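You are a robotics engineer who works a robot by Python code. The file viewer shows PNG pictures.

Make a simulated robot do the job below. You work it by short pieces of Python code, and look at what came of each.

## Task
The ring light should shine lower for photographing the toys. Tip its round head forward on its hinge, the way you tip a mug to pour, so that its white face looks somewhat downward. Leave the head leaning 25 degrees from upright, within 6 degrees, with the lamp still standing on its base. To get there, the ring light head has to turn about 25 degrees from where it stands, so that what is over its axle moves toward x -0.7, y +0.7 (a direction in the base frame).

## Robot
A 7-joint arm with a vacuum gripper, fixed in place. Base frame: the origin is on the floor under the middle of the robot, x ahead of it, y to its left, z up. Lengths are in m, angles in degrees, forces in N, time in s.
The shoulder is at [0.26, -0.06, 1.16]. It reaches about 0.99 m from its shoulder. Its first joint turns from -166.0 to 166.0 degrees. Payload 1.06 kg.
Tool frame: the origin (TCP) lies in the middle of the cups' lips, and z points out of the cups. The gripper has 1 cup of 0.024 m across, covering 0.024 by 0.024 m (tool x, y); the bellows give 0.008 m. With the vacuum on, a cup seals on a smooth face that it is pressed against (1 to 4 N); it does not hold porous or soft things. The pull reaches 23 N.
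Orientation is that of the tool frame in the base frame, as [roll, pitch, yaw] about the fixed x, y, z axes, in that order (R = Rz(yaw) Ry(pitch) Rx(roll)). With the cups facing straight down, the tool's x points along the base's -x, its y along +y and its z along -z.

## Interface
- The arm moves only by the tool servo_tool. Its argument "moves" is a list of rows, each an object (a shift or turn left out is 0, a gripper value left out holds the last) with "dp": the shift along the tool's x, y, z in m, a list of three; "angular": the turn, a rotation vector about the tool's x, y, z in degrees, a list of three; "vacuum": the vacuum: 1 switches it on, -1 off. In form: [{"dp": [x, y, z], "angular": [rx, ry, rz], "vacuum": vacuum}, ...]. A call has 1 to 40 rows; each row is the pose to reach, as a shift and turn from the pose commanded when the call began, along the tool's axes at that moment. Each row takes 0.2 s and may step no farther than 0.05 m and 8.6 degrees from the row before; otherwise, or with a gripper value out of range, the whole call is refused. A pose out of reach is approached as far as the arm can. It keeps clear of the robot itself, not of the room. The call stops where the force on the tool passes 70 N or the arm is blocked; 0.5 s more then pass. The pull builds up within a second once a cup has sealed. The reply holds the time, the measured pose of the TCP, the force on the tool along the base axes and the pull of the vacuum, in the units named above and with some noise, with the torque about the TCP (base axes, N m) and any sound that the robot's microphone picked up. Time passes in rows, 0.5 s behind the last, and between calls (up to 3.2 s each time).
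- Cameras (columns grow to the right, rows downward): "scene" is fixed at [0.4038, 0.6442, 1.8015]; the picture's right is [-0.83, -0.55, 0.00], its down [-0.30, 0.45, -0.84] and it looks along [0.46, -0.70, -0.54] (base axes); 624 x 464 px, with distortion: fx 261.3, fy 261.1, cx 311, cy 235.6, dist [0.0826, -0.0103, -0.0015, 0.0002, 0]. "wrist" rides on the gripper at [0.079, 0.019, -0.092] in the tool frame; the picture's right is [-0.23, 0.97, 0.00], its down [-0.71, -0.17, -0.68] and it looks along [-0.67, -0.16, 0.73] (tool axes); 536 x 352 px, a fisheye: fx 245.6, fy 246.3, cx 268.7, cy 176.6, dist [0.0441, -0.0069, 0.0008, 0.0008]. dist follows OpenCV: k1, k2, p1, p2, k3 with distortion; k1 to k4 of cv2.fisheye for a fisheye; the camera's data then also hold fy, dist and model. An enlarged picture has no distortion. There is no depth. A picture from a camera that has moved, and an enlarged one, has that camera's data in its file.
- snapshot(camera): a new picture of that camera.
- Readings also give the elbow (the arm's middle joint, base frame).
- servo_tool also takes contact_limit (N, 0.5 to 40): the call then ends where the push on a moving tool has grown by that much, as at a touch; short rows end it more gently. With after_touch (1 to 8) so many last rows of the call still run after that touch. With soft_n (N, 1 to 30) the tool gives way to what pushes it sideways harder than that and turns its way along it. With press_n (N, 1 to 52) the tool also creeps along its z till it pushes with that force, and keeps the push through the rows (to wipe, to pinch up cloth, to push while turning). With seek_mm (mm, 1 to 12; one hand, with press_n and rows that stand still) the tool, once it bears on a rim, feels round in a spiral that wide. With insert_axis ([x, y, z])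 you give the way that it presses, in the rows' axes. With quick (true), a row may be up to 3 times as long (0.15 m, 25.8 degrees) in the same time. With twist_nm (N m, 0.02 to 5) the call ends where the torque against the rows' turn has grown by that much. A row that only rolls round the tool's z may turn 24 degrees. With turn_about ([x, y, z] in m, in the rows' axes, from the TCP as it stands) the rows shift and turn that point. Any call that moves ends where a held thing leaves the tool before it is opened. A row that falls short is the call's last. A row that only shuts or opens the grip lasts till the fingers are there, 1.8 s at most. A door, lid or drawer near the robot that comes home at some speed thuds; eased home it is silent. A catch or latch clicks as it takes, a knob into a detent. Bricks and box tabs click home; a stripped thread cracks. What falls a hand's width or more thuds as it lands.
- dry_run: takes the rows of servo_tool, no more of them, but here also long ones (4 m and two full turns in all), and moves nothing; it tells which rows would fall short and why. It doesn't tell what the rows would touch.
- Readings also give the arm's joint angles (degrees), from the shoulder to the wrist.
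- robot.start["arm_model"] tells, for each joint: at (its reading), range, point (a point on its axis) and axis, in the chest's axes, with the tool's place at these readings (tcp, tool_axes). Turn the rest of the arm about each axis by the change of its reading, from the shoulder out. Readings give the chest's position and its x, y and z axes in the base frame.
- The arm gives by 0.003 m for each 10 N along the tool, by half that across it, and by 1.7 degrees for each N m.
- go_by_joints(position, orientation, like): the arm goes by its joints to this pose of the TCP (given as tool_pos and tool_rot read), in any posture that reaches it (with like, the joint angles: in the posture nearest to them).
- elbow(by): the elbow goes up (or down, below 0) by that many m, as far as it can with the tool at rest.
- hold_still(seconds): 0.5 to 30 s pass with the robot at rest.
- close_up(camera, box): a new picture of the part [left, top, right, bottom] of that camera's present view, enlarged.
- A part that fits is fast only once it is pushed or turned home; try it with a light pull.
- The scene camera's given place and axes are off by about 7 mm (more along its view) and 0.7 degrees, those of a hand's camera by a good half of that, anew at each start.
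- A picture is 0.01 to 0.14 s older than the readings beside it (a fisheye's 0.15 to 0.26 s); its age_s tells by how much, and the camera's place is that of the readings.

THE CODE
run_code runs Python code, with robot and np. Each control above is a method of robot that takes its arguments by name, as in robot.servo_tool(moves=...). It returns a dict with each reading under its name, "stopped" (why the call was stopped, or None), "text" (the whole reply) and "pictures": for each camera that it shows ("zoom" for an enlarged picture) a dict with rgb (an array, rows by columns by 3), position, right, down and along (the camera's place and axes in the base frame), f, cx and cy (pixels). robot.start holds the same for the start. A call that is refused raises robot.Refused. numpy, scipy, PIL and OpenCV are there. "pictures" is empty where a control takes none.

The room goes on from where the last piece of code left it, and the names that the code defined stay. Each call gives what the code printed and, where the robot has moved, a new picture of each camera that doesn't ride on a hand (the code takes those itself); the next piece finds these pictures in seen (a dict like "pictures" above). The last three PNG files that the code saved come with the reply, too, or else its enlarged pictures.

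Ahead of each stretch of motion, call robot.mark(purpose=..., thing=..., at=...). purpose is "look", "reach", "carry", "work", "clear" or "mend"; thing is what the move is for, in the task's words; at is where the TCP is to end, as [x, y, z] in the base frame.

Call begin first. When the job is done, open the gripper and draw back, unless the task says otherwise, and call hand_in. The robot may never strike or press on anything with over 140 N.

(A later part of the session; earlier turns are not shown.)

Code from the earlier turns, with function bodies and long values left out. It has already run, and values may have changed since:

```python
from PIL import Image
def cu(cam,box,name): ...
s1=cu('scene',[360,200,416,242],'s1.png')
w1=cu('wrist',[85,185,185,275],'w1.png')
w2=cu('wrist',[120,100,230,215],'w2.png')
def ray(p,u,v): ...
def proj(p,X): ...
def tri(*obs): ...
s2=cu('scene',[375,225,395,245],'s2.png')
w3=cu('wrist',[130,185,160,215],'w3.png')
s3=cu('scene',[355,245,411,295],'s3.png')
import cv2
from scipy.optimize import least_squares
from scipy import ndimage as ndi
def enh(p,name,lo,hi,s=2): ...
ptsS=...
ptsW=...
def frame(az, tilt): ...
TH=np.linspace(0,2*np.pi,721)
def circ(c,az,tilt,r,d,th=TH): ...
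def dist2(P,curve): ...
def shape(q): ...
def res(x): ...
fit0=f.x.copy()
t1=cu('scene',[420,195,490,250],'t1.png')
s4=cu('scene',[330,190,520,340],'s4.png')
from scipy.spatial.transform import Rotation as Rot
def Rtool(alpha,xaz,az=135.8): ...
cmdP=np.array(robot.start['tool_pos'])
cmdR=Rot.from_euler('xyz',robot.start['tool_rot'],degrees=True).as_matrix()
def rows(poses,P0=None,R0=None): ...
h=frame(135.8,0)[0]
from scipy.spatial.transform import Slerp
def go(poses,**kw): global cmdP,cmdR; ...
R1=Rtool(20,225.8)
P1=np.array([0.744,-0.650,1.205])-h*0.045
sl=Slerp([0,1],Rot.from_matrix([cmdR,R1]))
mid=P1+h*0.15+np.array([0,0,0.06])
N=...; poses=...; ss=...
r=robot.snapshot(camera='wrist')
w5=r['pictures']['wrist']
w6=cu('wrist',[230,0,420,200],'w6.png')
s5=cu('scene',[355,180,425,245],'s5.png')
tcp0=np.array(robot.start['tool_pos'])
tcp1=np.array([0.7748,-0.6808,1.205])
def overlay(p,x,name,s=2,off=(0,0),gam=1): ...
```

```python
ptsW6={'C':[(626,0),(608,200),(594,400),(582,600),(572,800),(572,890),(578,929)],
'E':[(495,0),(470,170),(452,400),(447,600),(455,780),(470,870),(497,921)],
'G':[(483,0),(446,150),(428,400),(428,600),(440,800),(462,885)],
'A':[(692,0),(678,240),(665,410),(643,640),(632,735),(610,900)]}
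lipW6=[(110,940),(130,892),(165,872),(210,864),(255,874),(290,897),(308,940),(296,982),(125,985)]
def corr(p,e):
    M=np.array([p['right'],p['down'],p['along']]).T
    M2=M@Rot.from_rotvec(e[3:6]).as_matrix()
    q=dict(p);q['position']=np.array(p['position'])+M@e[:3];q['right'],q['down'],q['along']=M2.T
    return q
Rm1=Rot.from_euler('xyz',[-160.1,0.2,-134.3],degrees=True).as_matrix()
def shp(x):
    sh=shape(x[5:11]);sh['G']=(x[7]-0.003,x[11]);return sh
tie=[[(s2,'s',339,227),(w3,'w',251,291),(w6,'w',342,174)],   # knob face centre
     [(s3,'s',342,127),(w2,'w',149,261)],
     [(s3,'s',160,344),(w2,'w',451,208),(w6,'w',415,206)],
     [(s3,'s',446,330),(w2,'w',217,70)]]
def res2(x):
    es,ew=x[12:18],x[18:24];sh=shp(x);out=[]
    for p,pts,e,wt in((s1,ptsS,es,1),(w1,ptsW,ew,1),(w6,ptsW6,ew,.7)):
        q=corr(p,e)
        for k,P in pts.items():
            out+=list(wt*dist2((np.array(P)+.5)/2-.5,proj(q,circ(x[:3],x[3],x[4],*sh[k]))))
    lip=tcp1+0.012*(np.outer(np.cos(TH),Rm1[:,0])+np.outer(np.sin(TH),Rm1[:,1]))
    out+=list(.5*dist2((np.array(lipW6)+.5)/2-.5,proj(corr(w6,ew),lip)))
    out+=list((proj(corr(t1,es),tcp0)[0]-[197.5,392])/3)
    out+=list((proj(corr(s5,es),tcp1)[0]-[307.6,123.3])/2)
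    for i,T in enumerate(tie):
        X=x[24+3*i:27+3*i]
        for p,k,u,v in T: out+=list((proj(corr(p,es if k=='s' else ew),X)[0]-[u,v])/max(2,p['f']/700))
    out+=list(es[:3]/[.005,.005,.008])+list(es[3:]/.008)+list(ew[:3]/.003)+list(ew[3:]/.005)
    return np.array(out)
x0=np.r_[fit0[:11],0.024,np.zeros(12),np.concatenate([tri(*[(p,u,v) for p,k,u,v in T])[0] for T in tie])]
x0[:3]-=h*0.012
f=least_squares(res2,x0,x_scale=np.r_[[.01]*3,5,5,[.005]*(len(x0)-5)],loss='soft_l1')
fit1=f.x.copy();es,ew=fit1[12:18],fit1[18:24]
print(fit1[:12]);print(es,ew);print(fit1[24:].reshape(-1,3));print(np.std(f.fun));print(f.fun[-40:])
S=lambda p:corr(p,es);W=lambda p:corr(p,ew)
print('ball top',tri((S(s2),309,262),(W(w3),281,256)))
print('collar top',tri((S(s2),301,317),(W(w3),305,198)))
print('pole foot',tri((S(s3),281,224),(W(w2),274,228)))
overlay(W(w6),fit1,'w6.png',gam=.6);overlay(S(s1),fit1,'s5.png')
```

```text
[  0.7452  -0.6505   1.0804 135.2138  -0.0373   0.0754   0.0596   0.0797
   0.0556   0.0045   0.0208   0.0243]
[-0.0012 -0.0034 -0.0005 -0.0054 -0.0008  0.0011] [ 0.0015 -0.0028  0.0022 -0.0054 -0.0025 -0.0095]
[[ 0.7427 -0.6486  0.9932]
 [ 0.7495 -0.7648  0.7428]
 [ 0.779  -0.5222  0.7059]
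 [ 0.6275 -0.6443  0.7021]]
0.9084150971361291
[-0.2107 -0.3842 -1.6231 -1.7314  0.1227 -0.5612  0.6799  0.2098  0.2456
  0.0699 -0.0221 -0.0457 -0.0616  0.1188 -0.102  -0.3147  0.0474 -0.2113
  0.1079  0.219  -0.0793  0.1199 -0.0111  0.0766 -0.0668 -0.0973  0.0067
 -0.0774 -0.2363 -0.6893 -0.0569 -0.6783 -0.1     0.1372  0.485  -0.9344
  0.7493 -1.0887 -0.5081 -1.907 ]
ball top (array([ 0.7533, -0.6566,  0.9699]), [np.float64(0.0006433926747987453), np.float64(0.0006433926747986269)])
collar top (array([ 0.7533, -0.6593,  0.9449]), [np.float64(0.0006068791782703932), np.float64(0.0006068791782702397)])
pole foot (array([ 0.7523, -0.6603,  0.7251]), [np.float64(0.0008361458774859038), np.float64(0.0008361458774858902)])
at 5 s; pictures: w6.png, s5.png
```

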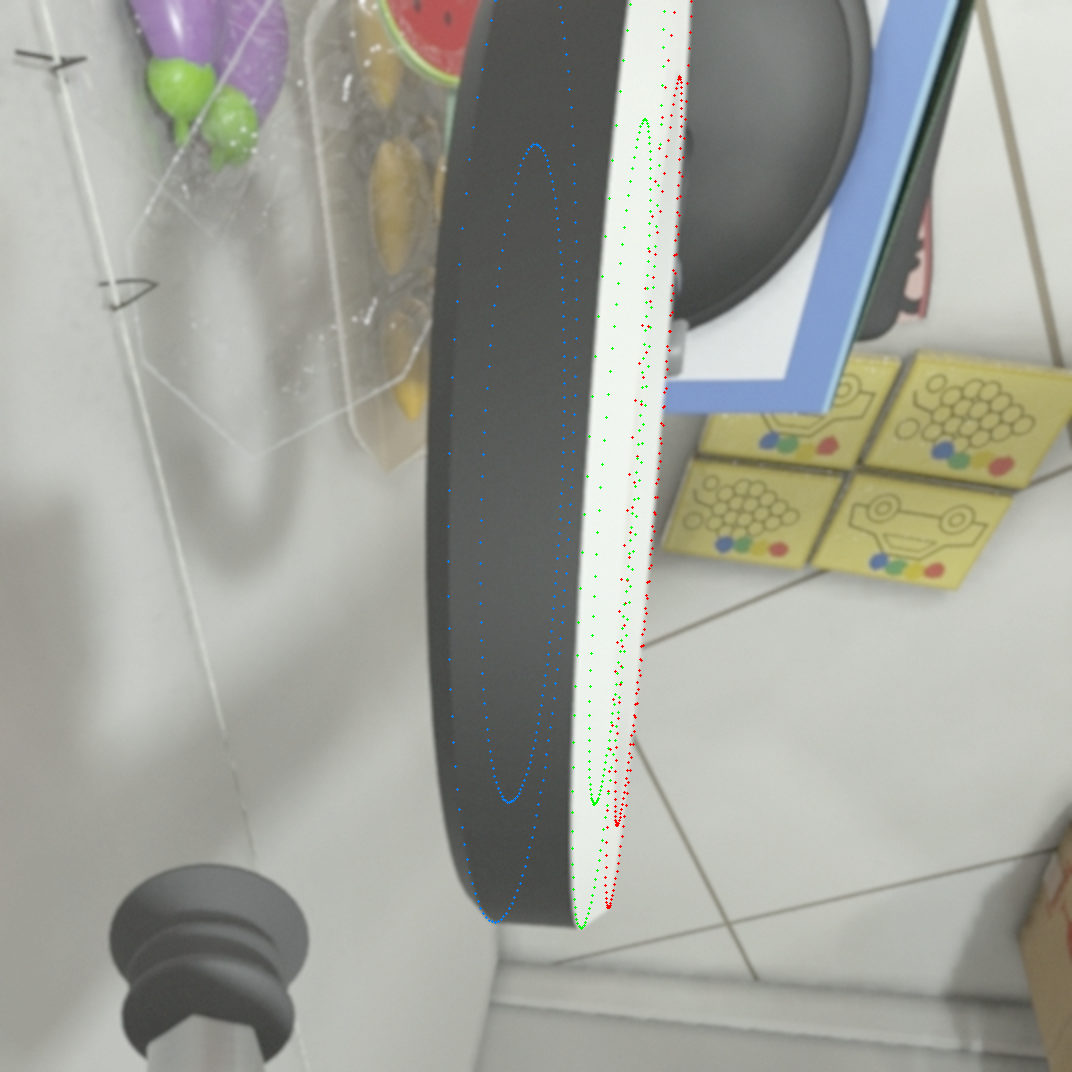

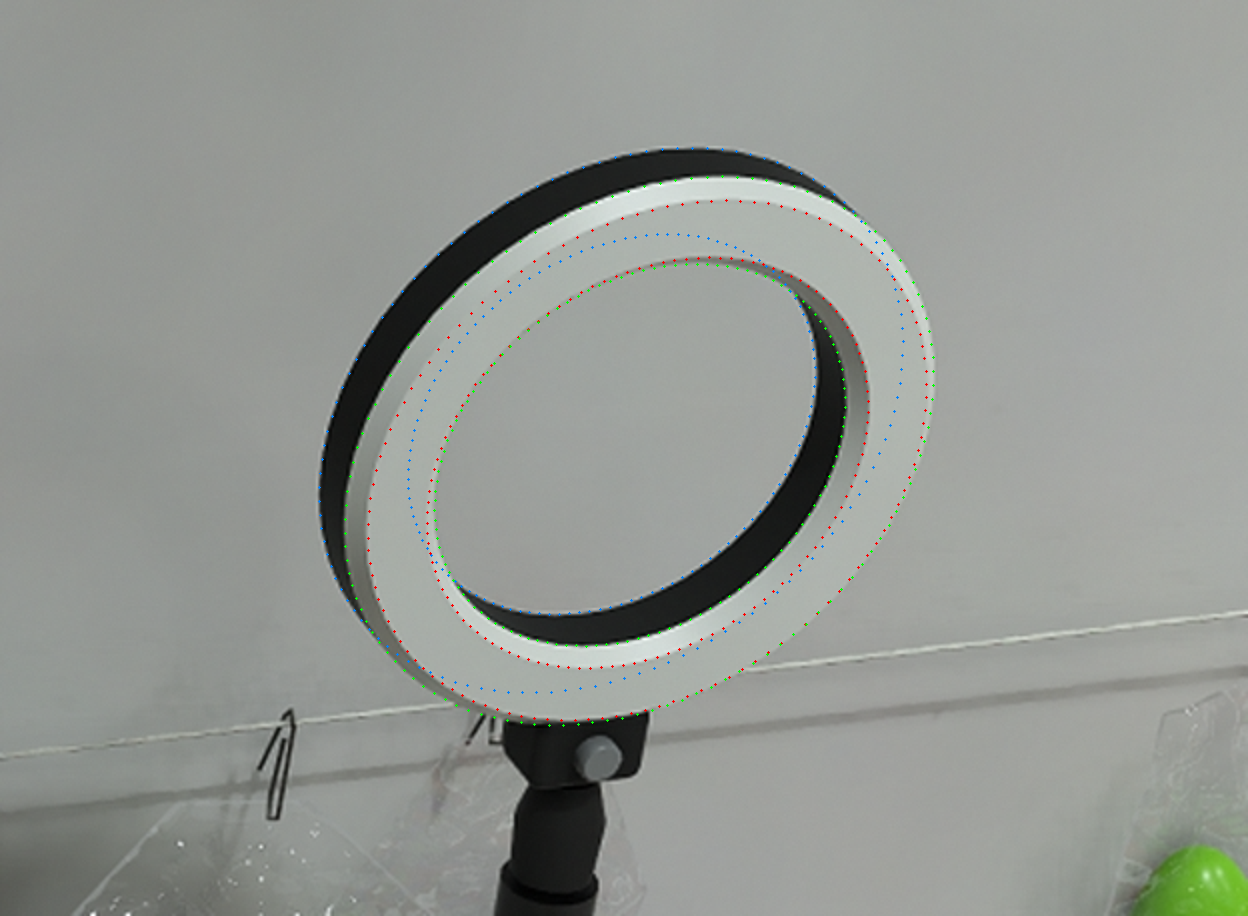

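```python
AZ=fit1[3];c0=fit1[:3].copy()
h,_,sax=frame(AZ,0)      # sax = z x h : turning about it by + tips the top toward h
H=c0-h*0.012;H[2]=0.975
ref=cu('scene',[345,195,435,295],'ref.png')
refb=cu('scene',[355,245,411,295],'ref.png')
Pc=c0-h*0.039;Pc[2]=1.151     # about where the cup meets the back of the rim
def arc(th):
    Rr=Rot.from_rotvec(sax*np.radians(th)).as_matrix()
    return H+Rr@(Pc-H),Rr@R1
Pa=Pc-h*0.009
poses=[]
A,B,C=cmdP.copy(),Pc-h*0.020,Pc
for s in np.linspace(0,1,9)[1:]:
    poses.append(((1-s)**2*A+2*s*(1-s)*B+s*s*C,R1))
print([(round((p-c0)@h,4),round(p[2],4)) for p,_ in poses])
poses+=[arc(t) for t in (1,2,3,4,5)]
robot.mark(purpose='work',thing='ring light head',at=[float(a) for a in poses[-1][0]])
r=go(poses,contact_limit=5)
a1=cu('scene',[345,195,435,295],'a1.png')
b1=cu('scene',[355,245,411,295],'b1.png')
def blend(a,b,name):
    ga=a['rgb'].mean(2);gb=b['rgb'].mean(2)
    Image.fromarray(np.dstack([ga,gb,gb]).astype(np.uint8)).resize((a['rgb'].shape[1]*2,a['rgb'].shape[0]*2),Image.BICUBIC).save(name)
blend(ref,a1,'a1.png');blend(refb,b1,'b1.png')
w7=cu('wrist',[190,60,380,260],'w7.png')
```

```text
{'position': array([0.4038, 0.6442, 1.8015]), 'right': array([-0.8344, -0.5512,  0.    ]), 'down': array([-0.2963,  0.4485, -0.8432]), 'along': array([ 0.4648, -0.7036, -0.5376]), 'f': 1201.9, 'cx': -46.2, 'cy': 186.1, 'age_s': 0.096, 'rgb': (458, 624, 3)}
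{'position': array([0.4038, 0.6442, 1.8015]), 'right': array([-0.8344, -0.5512,  0.    ]), 'down': array([-0.2963,  0.4485, -0.8432]), 'along': array([ 0.4648, -0.7036, -0.5376]), 'f': 2407.6, 'cx': -344.7, 'cy': -86.4, 'age_s': 0.096, 'rgb': (458, 624, 3)}
[(np.float64(-0.047), np.float64(1.1923)), (np.float64(-0.0492), np.float64(1.1814)), (np.float64(-0.0502), np.float64(1.1721)), (np.float64(-0.0502), np.float64(1.1645)), (np.float64(-0.049), np.float64(1.1586)), (np.float64(-0.0468), np.float64(1.1544)), (np.float64(-0.0434), np.float64(1.1518)), (np.float64(-0.039), np.float64(1.151))]
t: 9.2
tool_pos: [0.7609, -0.6659, 1.1515]
tool_rot: [-155.1, -0.1, -134.4]
force: [0.0, -0.6, -0.9]
torque: [0.0, 0.02, -0.01]
pull: 0.1
joint angles: [44.1, 48.9, -3.0, 57.9, 3.8, 48.3, -93.3]
elbow: [0.5004, -0.2959, 1.4012]
joints allow a turn about the tool's z of: [280.0, -110.0]
chest position: [0.2612, -0.0019, 1.1597]
chest axes: [[1.0, 0.0, -0.0012], [0.0, 1.0, 0.0012], [0.0012, -0.0012, 1.0]]
{'position': array([0.4038, 0.6442, 1.8015]), 'right': array([-0.8344, -0.5512,  0.    ]), 'down': array([-0.2963,  0.4485, -0.8432]), 'along': array([ 0.4648, -0.7036, -0.5376]), 'f': 1201.9, 'cx': -46.2, 'cy': 186.1, 'age_s': 0.097, 'rgb': (458, 624, 3)}
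{'position': array([0.4038, 0.6442, 1.8015]), 'right': array([-0.8344, -0.5512,  0.    ]), 'down': array([-0.2963,  0.4485, -0.8432]), 'along': array([ 0.4648, -0.7036, -0.5376]), 'f': 2407.6, 'cx': -344.7, 'cy': -86.4, 'age_s': 0.097, 'rgb': (458, 624, 3)}
{'position': array([ 0.6645, -0.6835,  1.2273]), 'right': array([-0.4681,  0.7828, -0.4101]), 'down': array([0.3987, 0.6013, 0.6924]), 'along': array([ 0.7885,  0.1606, -0.5936]), 'f': 584.9, 'cx': 219.6, 'cy': 317.2, 'age_s': 0.226, 'rgb': (536, 536, 3)}
at 9 s; pictures: scene, a1.png, b1.png, w7.png
```

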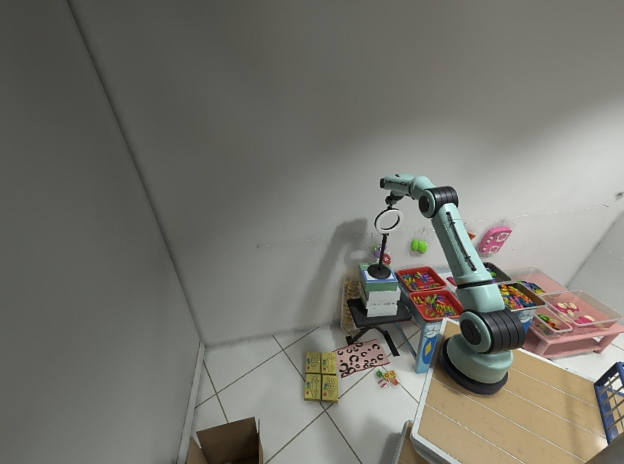

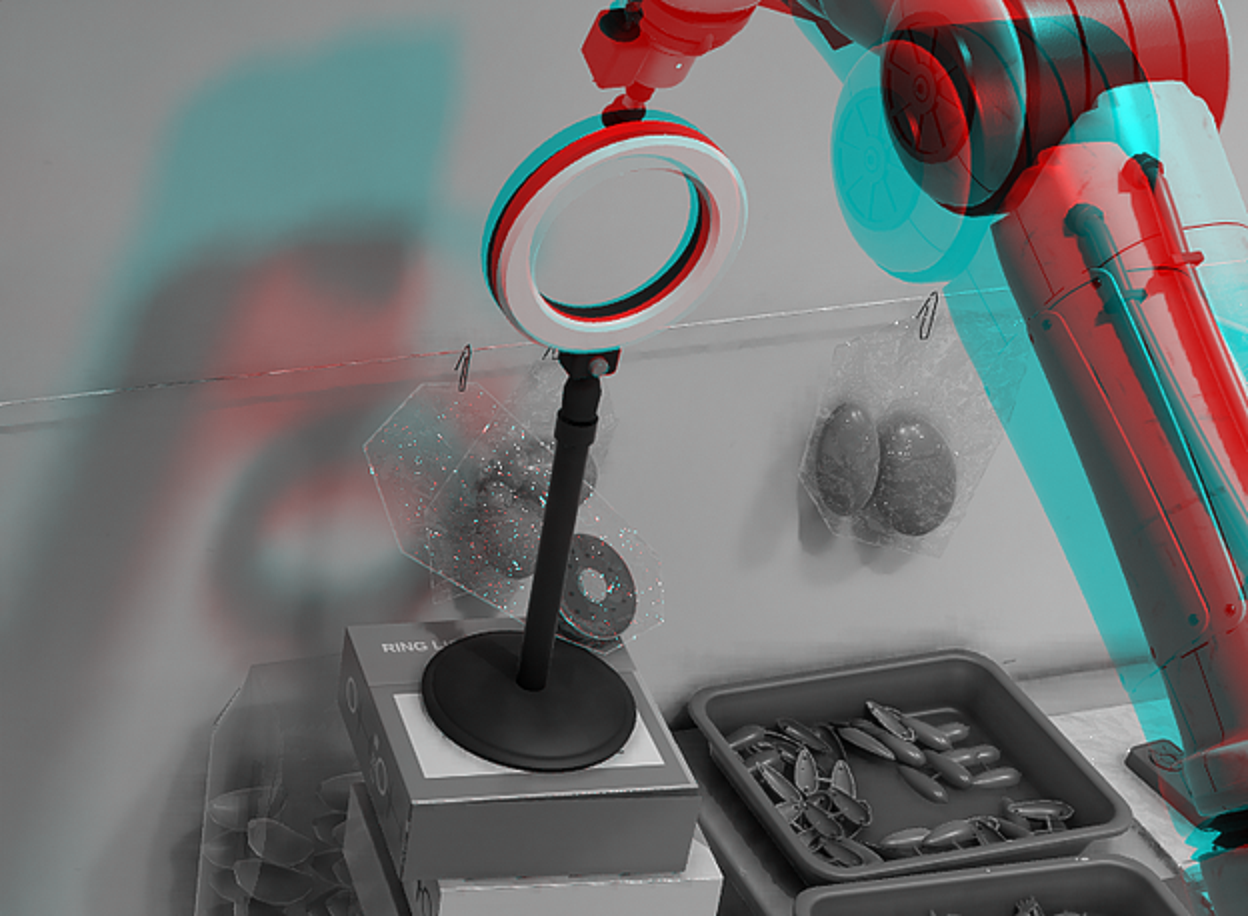

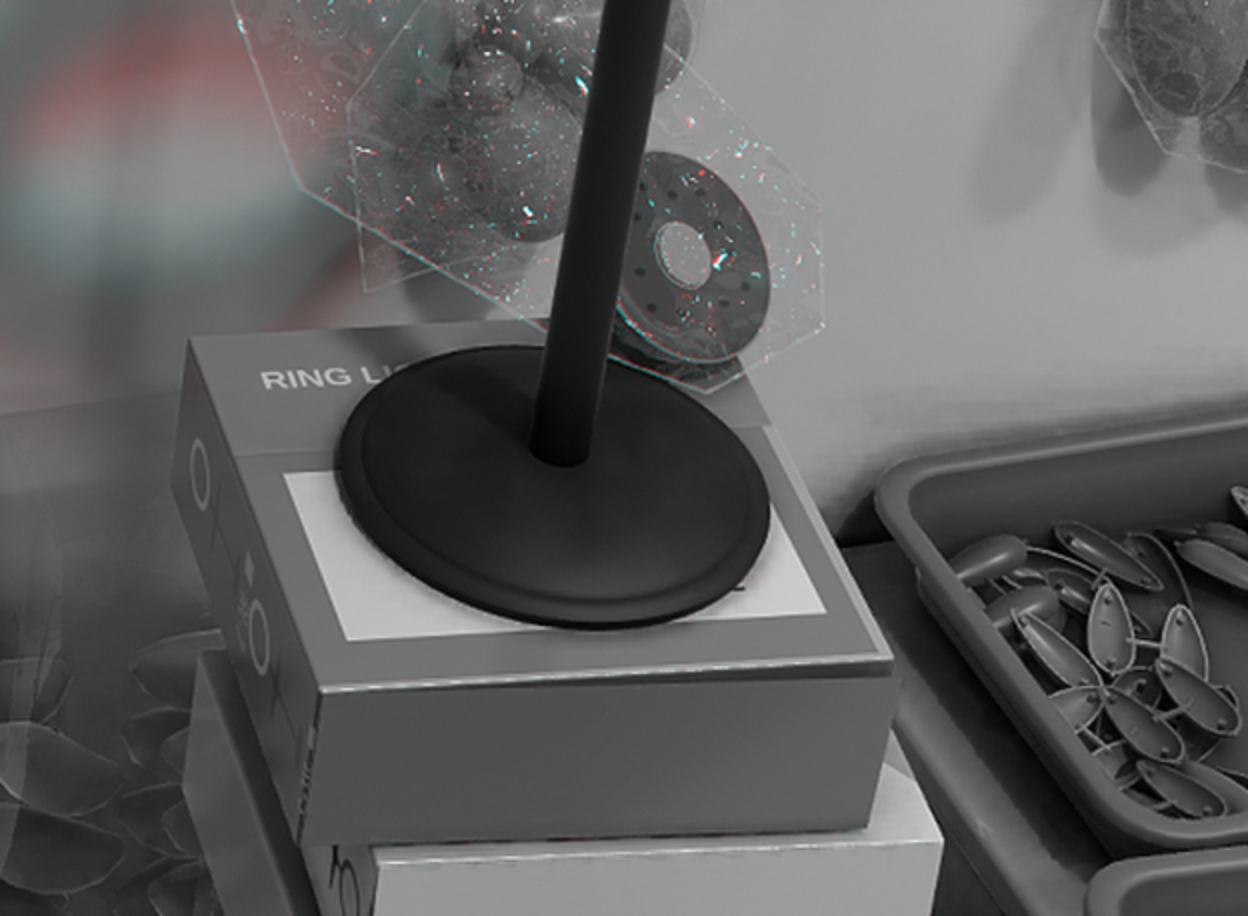

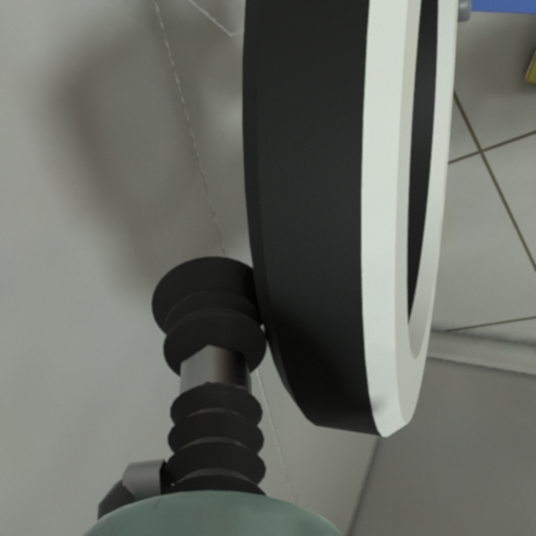

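```python
def head_c(t,Hh=None):
    Hh=H if Hh is None else Hh
    return Hh+Rot.from_rotvec(sax*np.radians(t)).apply(c0-Hh)
def edgefit(p,t0,name=None):
    q=S(p);g=ndi.gaussian_filter(p['rgb'].mean(2),0.8);sh=shp(fit1)
    x=np.r_[head_c(t0),AZ,t0]
    for rng in (7,4,3):
        n,u,s=frame(x[3],x[4]);obs=[]
        v=q['position']-x[:3];v/=np.linalg.norm(v)
        for k,outer,sg in (('E',1,1),('C',1,-1),('D',-1,1),('F',-1,-1)):
            P=[]
            for th in TH[:-1:8]:
                rad=np.cos(th)*u+np.sin(th)*s
                if outer*(rad@v)<0.3: continue
                a,b=proj(q,circ(x[:3],x[3],x[4],*sh[k],th=np.array([th,th+.01])))
                t=(b-a)/np.linalg.norm(b-a);nn=np.array([-t[1],t[0]])
                if nn@(a-proj(q,x[:3]-n*sh[k][1])[0])<0: nn=-nn
                ds=np.arange(-rng,rng+.01,.25);L=a+np.outer(ds,nn)
                gr=sg*np.gradient(ndi.map_coordinates(g,[L[:,1],L[:,0]],order=3,prefilter=False),ds)
                i=gr.argmax()
                if gr[i]>12 and 0<i<len(ds)-1:P.append(L[i])
            if P:obs.append((k,np.array(P)))
        def rr(y):
            return np.r_[np.concatenate([dist2(P,proj(q,circ(y[:3],y[3],y[4],*sh[k]))) for k,P in obs]),(y[:3]-c0)@sax/0.0003]
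        ff=least_squares(rr,x,x_scale=[.01]*3+[3,3],loss='soft_l1',f_scale=.5);x=ff.x
    print('fit',x,'n',len(ff.fun),'med',np.median(abs(ff.fun)),'angle from centre',np.degrees(np.arctan2((x[:3]-H)@h,x[2]-H[2])-np.arctan2((c0-H)@h,c0[2]-H[2])))
    if name: overlay(q,np.r_[x,fit1[5:11]],name)
    return x
e0=edgefit(s1,0)
s6=cu('scene',[360,200,416,242],'s6.png')
e1=edgefit(s6,4.5,'s6.png')
```

```text
fit [  0.7452  -0.6506   1.0804 134.7934  -0.1726] n 125 med 0.24587274473194212 angle from centre -0.01724617779292047
{'position': array([0.4038, 0.6442, 1.8015]), 'right': array([-0.8344, -0.5512,  0.    ]), 'down': array([-0.2963,  0.4485, -0.8432]), 'along': array([ 0.4648, -0.7036, -0.5376]), 'f': 2861.5, 'cx': -522.8, 'cy': 388.0, 'age_s': 0.097, 'rgb': (458, 624, 3)}
fit [  0.7388  -0.6442   1.0789 134.8568   4.9976] n 125 med 0.24869555095568865 angle from centre 4.960629311460887
at 9 s; pictures: s6.png
```

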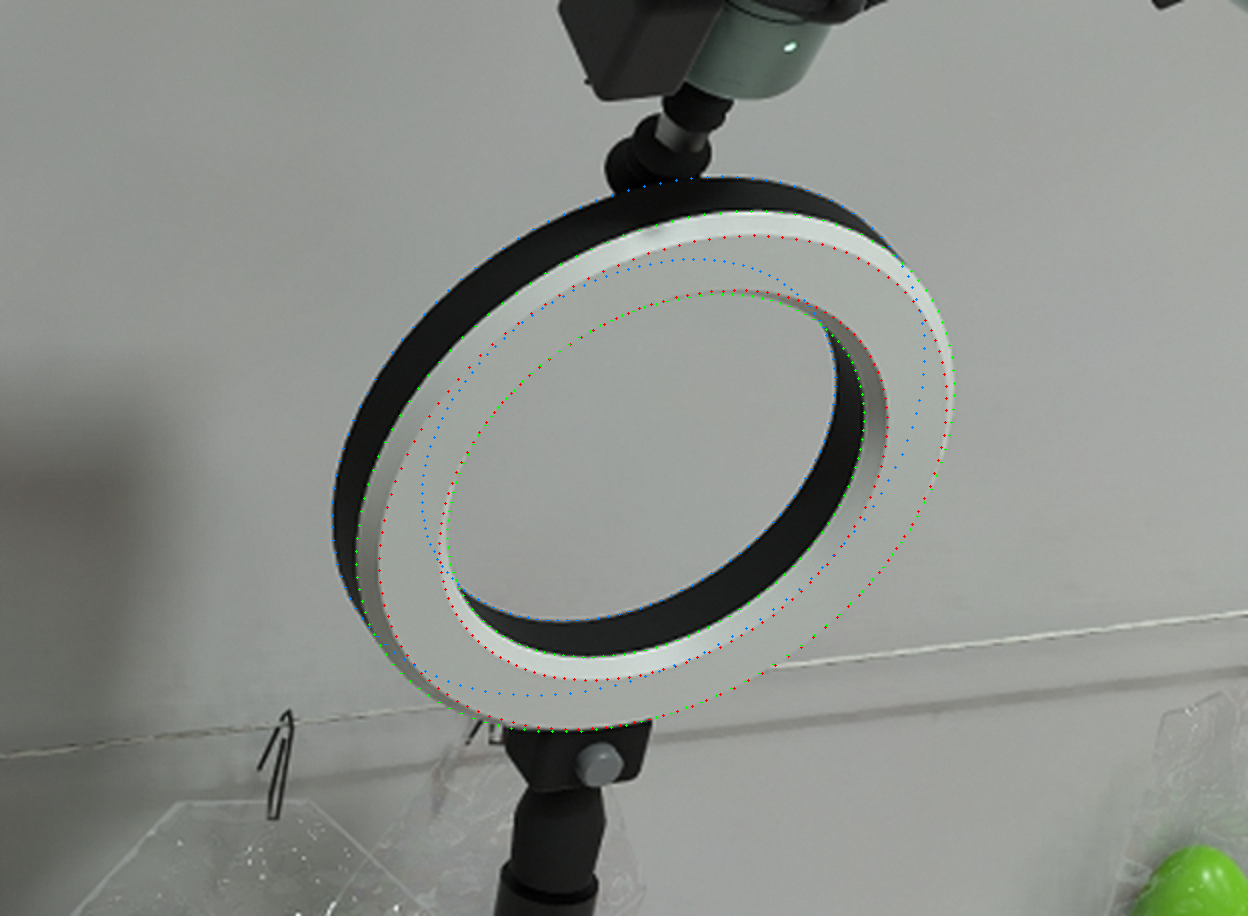

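```python
poses=[arc(t) for t in list(np.linspace(6,23,13))+[24,24.7]]
print(robot.dry_run(moves=rows(poses))['text'])
robot.mark(purpose='work',thing='ring light head',at=[float(a) for a in poses[-1][0]])
r=go(poses,contact_limit=5)
a2=cu('scene',[345,195,435,295],'a1.png');blend(ref,a2,'a1.png')
s7=cu('scene',[362,203,418,245],'s6.png')
e2=edgefit(s7,25,'s6.png')
w8=cu('wrist',[190,60,380,260],'w7.png')
```

```text
every row is in reach
t: 12.5
tool_pos: [0.7199, -0.6224, 1.1467]
tool_rot: [-135.5, -0.1, -134.2]
force: [0.6, -0.1, 0.5]
torque: [0.0, -0.02, 0.05]
pull: 0.1
joint angles: [44.1, 34.7, -2.4, 90.3, 11.4, 10.6, -101.7]
elbow: [0.4525, -0.2496, 1.4786]
joints allow a turn about the tool's z of: [310.0, -160.0]
chest position: [0.261, -0.0016, 1.1597]
chest axes: [[1.0, 0.0, -0.001], [0.0, 1.0, 0.001], [0.001, -0.001, 1.0]]
{'position': array([0.4038, 0.6442, 1.8015]), 'right': array([-0.8344, -0.5512,  0.    ]), 'down': array([-0.2963,  0.4485, -0.8432]), 'along': array([ 0.4648, -0.7036, -0.5376]), 'f': 1201.9, 'cx': -46.2, 'cy': 186.1, 'age_s': 0.072, 'rgb': (458, 624, 3)}
{'position': array([0.4038, 0.6442, 1.8015]), 'right': array([-0.8344, -0.5512,  0.    ]), 'down': array([-0.2963,  0.4485, -0.8432]), 'along': array([ 0.4648, -0.7036, -0.5376]), 'f': 2866.8, 'cx': -546.0, 'cy': 355.6, 'age_s': 0.072, 'rgb': (458, 624, 3)}
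fit [  0.7153  -0.6207   1.0655 135.0023  25.2739] n 139 med 0.5033225661899492 angle from centre 24.40913886021604
{'position': array([ 0.6064, -0.6234,  1.199 ]), 'right': array([-0.3348,  0.6506, -0.6817]), 'down': array([0.2392, 0.7583, 0.6064]), 'along': array([ 0.9115,  0.0399, -0.4095]), 'f': 584.9, 'cx': 219.6, 'cy': 317.2, 'age_s': 0.235, 'rgb': (536, 536, 3)}
at 12 s; pictures: scene, a1.png, s6.png, w7.png
```

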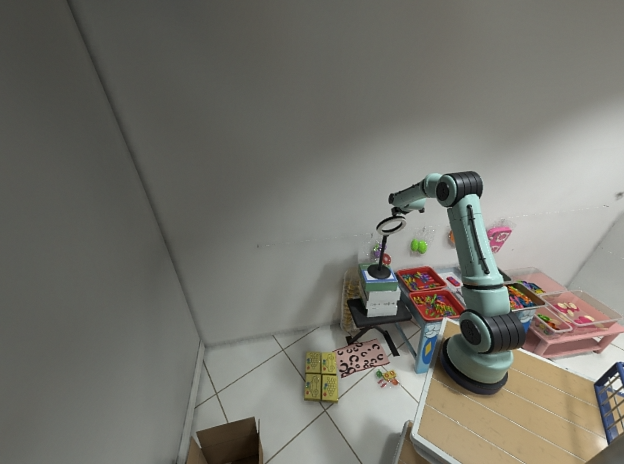

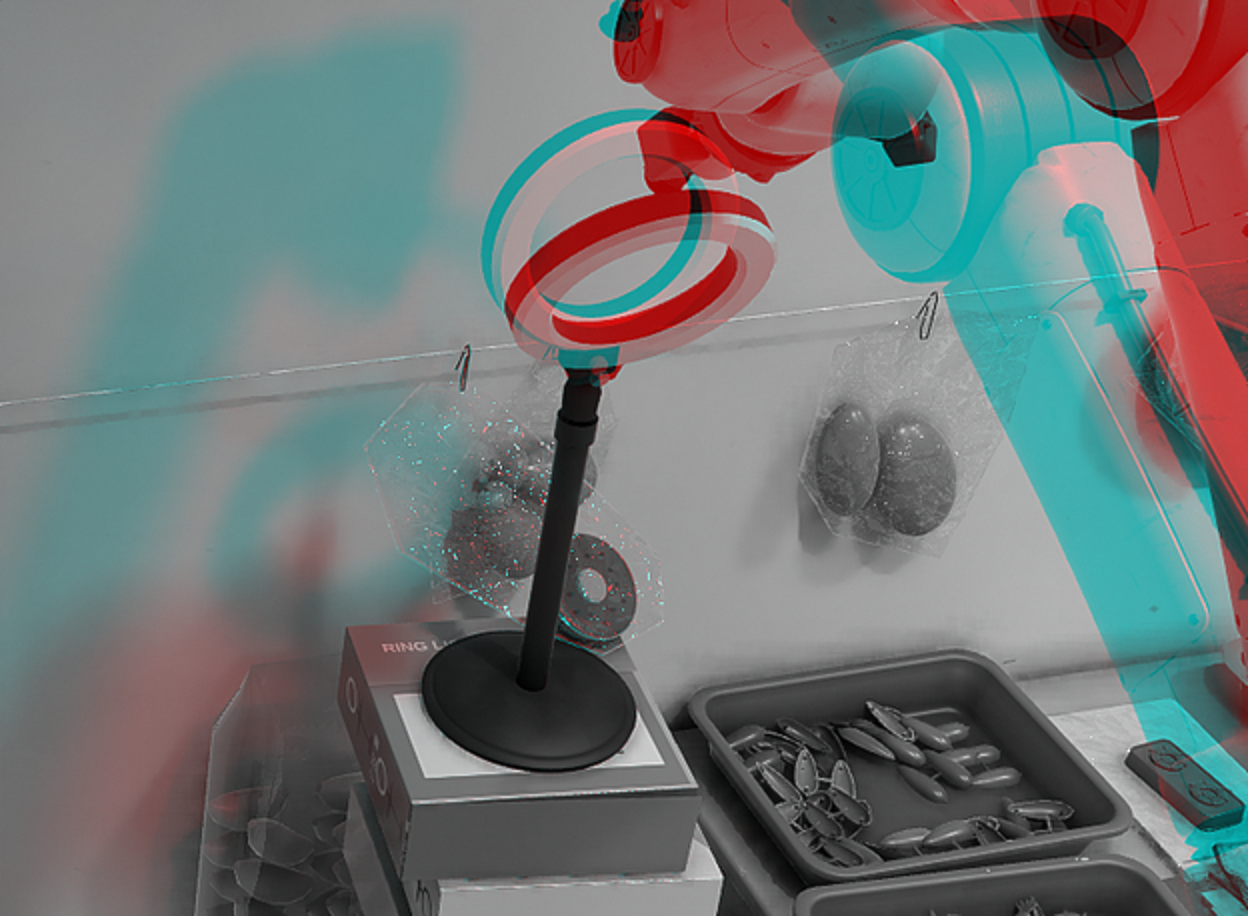

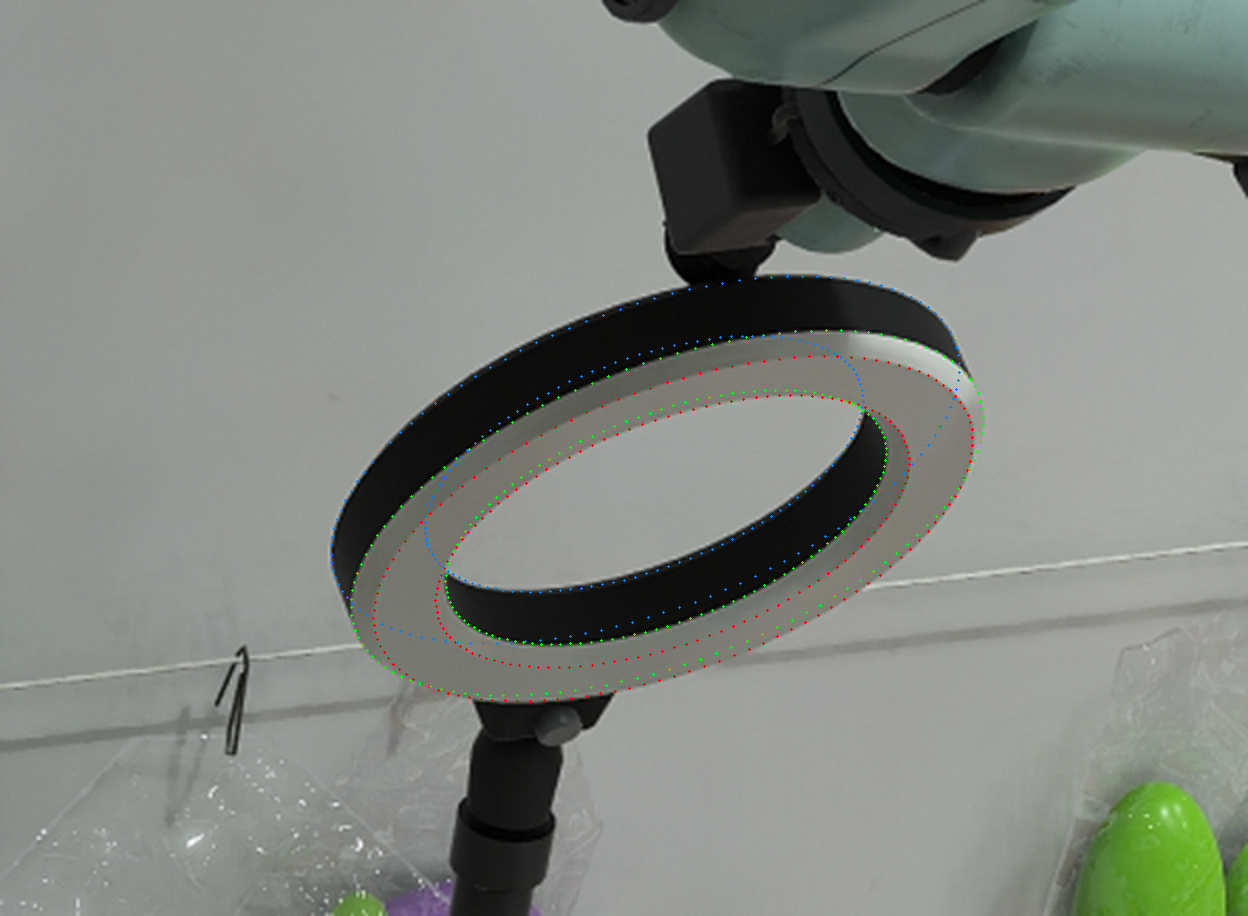

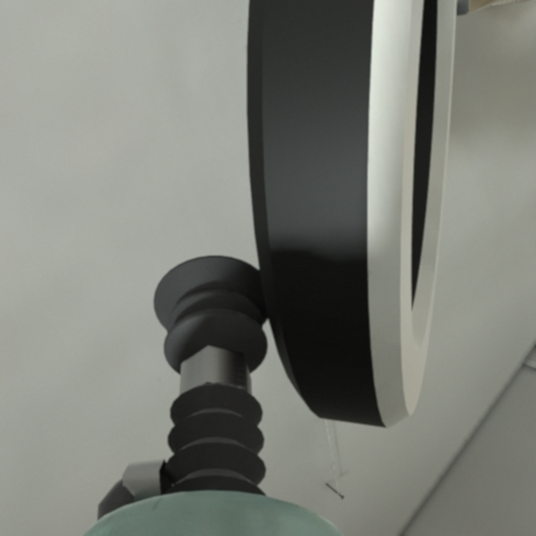

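```python
A=cmdP.copy();B=A+np.array([0,0,0.10])-h*0.015;C=A+np.array([0,0,0.13])+h*0.12
sl=Slerp([0,1],Rot.from_matrix([cmdR,R1]))
N=11;ss=(1-np.cos(np.pi*np.arange(1,N+1)/N))/2
poses=[((1-s)**2*A+2*s*(1-s)*B+s*s*C,sl(s).as_matrix()) for s in ss]
print(robot.dry_run(moves=rows(poses))['text'])
robot.mark(purpose='clear',thing='ring light head',at=[float(a) for a in C])
r=go(poses)
a3=cu('scene',[330,190,520,340],'a1.png');blend(s4,a3,'a1.png')
s8=cu('scene',[362,203,418,245],'s6.png')
e3=edgefit(s8,25,'s6.png')
```

```text
every row is in reach
t: 15.1
tool_pos: [0.633, -0.539, 1.2772]
tool_rot: [-160.2, 0.3, -134.3]
force: [-0.9, 0.3, 0.0]
torque: [0.01, 0.0, -0.03]
pull: 0.1
joint angles: [41.4, 19.5, -6.0, 87.7, 3.9, 53.1, -94.2]
elbow: [0.389, -0.1784, 1.5368]
joints allow a turn about the tool's z of: [300.0, -90.0]
chest position: [0.261, -0.0015, 1.1597]
chest axes: [[1.0, 0.0, -0.001], [0.0, 1.0, 0.0009], [0.001, -0.0009, 1.0]]
{'position': array([0.4038, 0.6442, 1.8015]), 'right': array([-0.8344, -0.5512,  0.    ]), 'down': array([-0.2963,  0.4485, -0.8432]), 'along': array([ 0.4648, -0.7036, -0.5376]), 'f': 805.0, 'cx': -24.9, 'cy': 140.1, 'age_s': 0.069, 'rgb': (458, 624, 3)}
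{'position': array([0.4038, 0.6442, 1.8015]), 'right': array([-0.8344, -0.5512,  0.    ]), 'down': array([-0.2963,  0.4485, -0.8432]), 'along': array([ 0.4648, -0.7036, -0.5376]), 'f': 2866.8, 'cx': -546.0, 'cy': 355.6, 'age_s': 0.069, 'rgb': (458, 624, 3)}
fit [  0.7153  -0.6207   1.0655 135.012   25.2892] n 141 med 0.49325140728938827 angle from centre 24.43138343410715
at 15 s; pictures: scene, a1.png, s6.png
```

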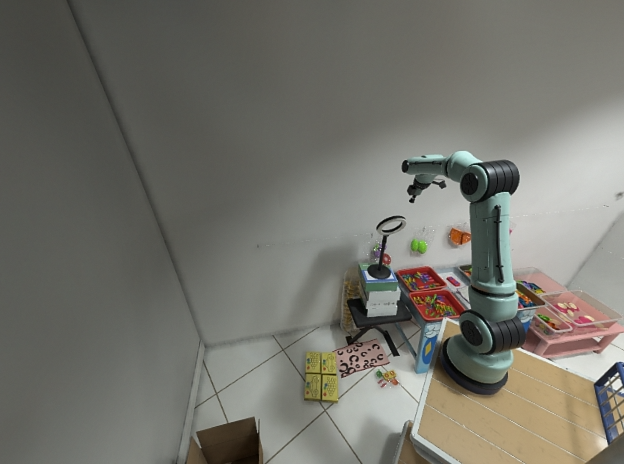

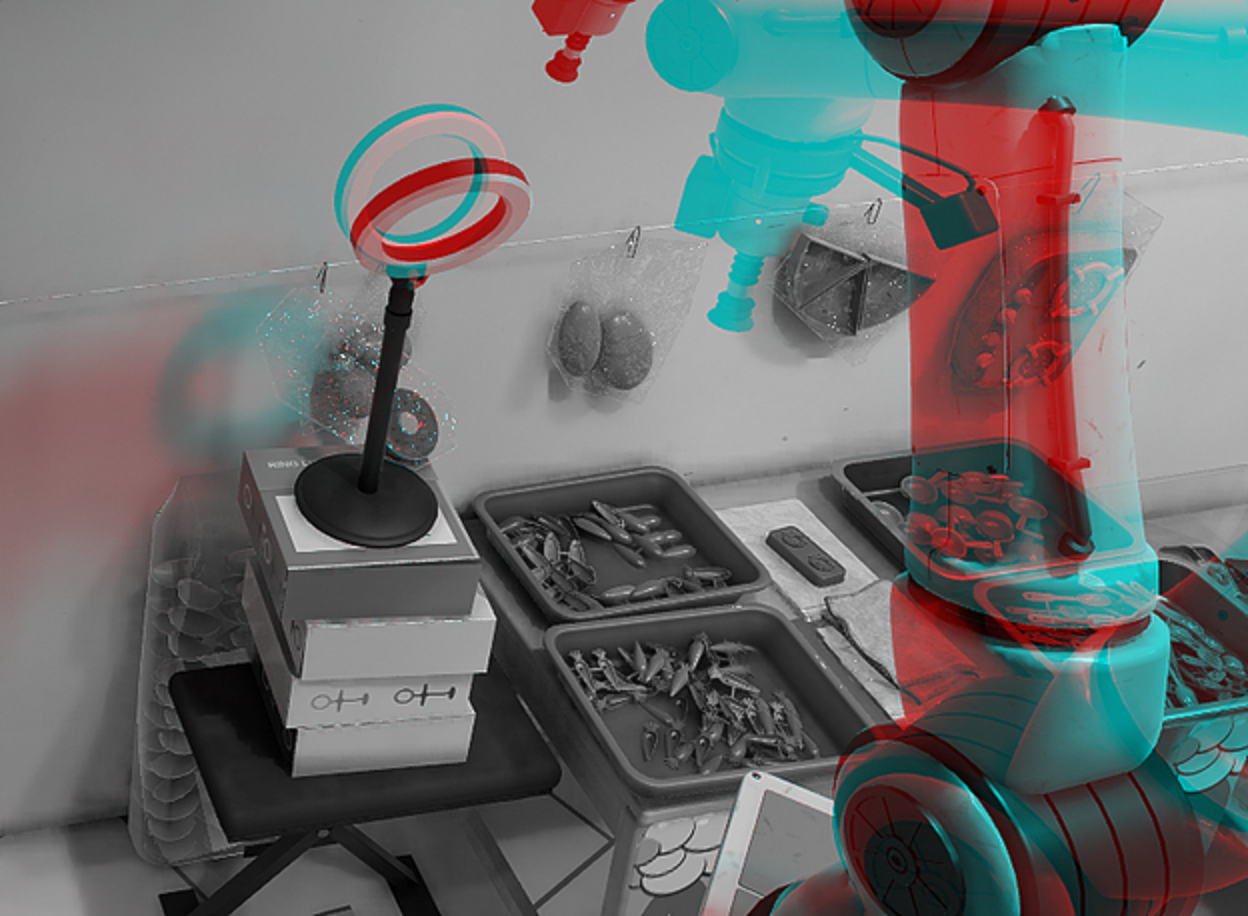

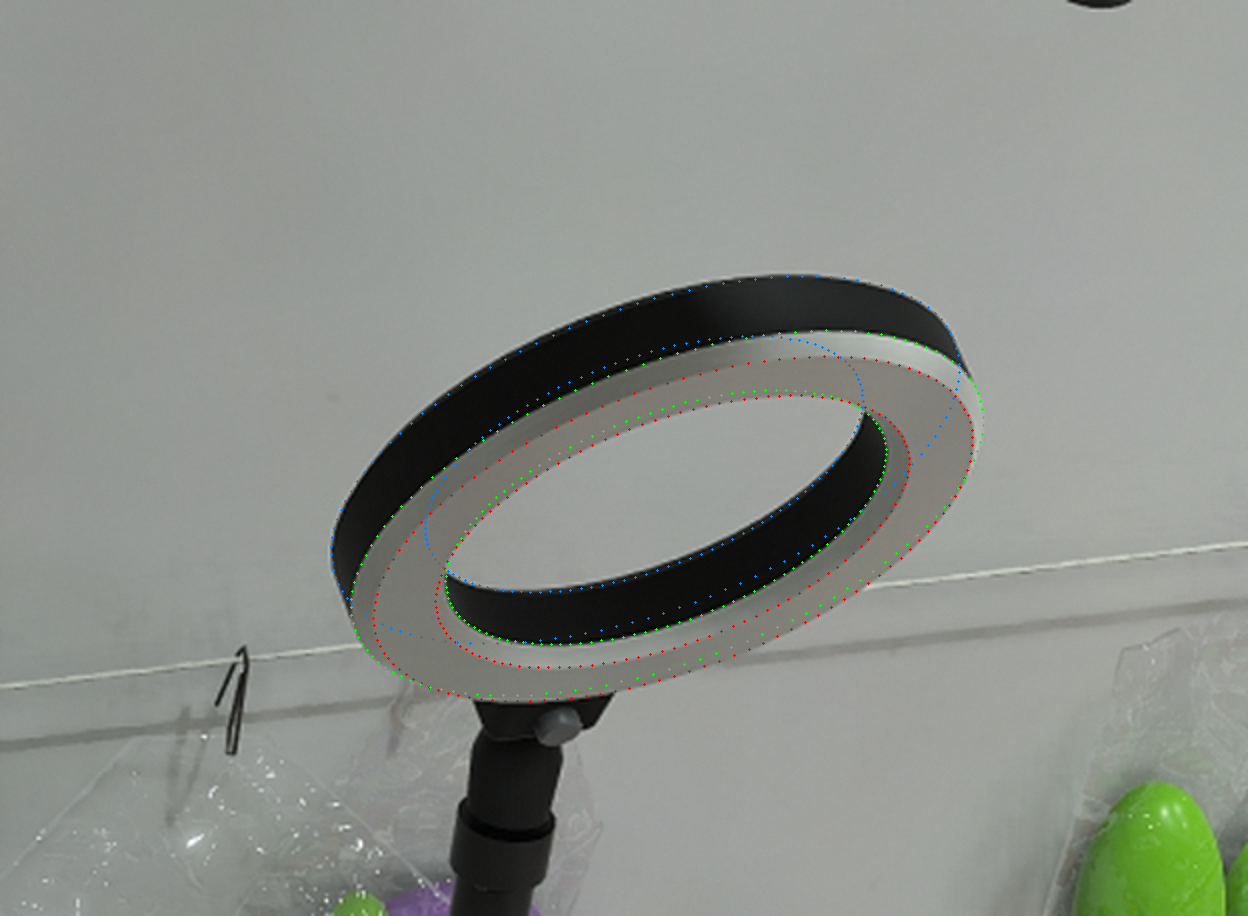

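Request:
hand_in()

```text
Handed in.
```

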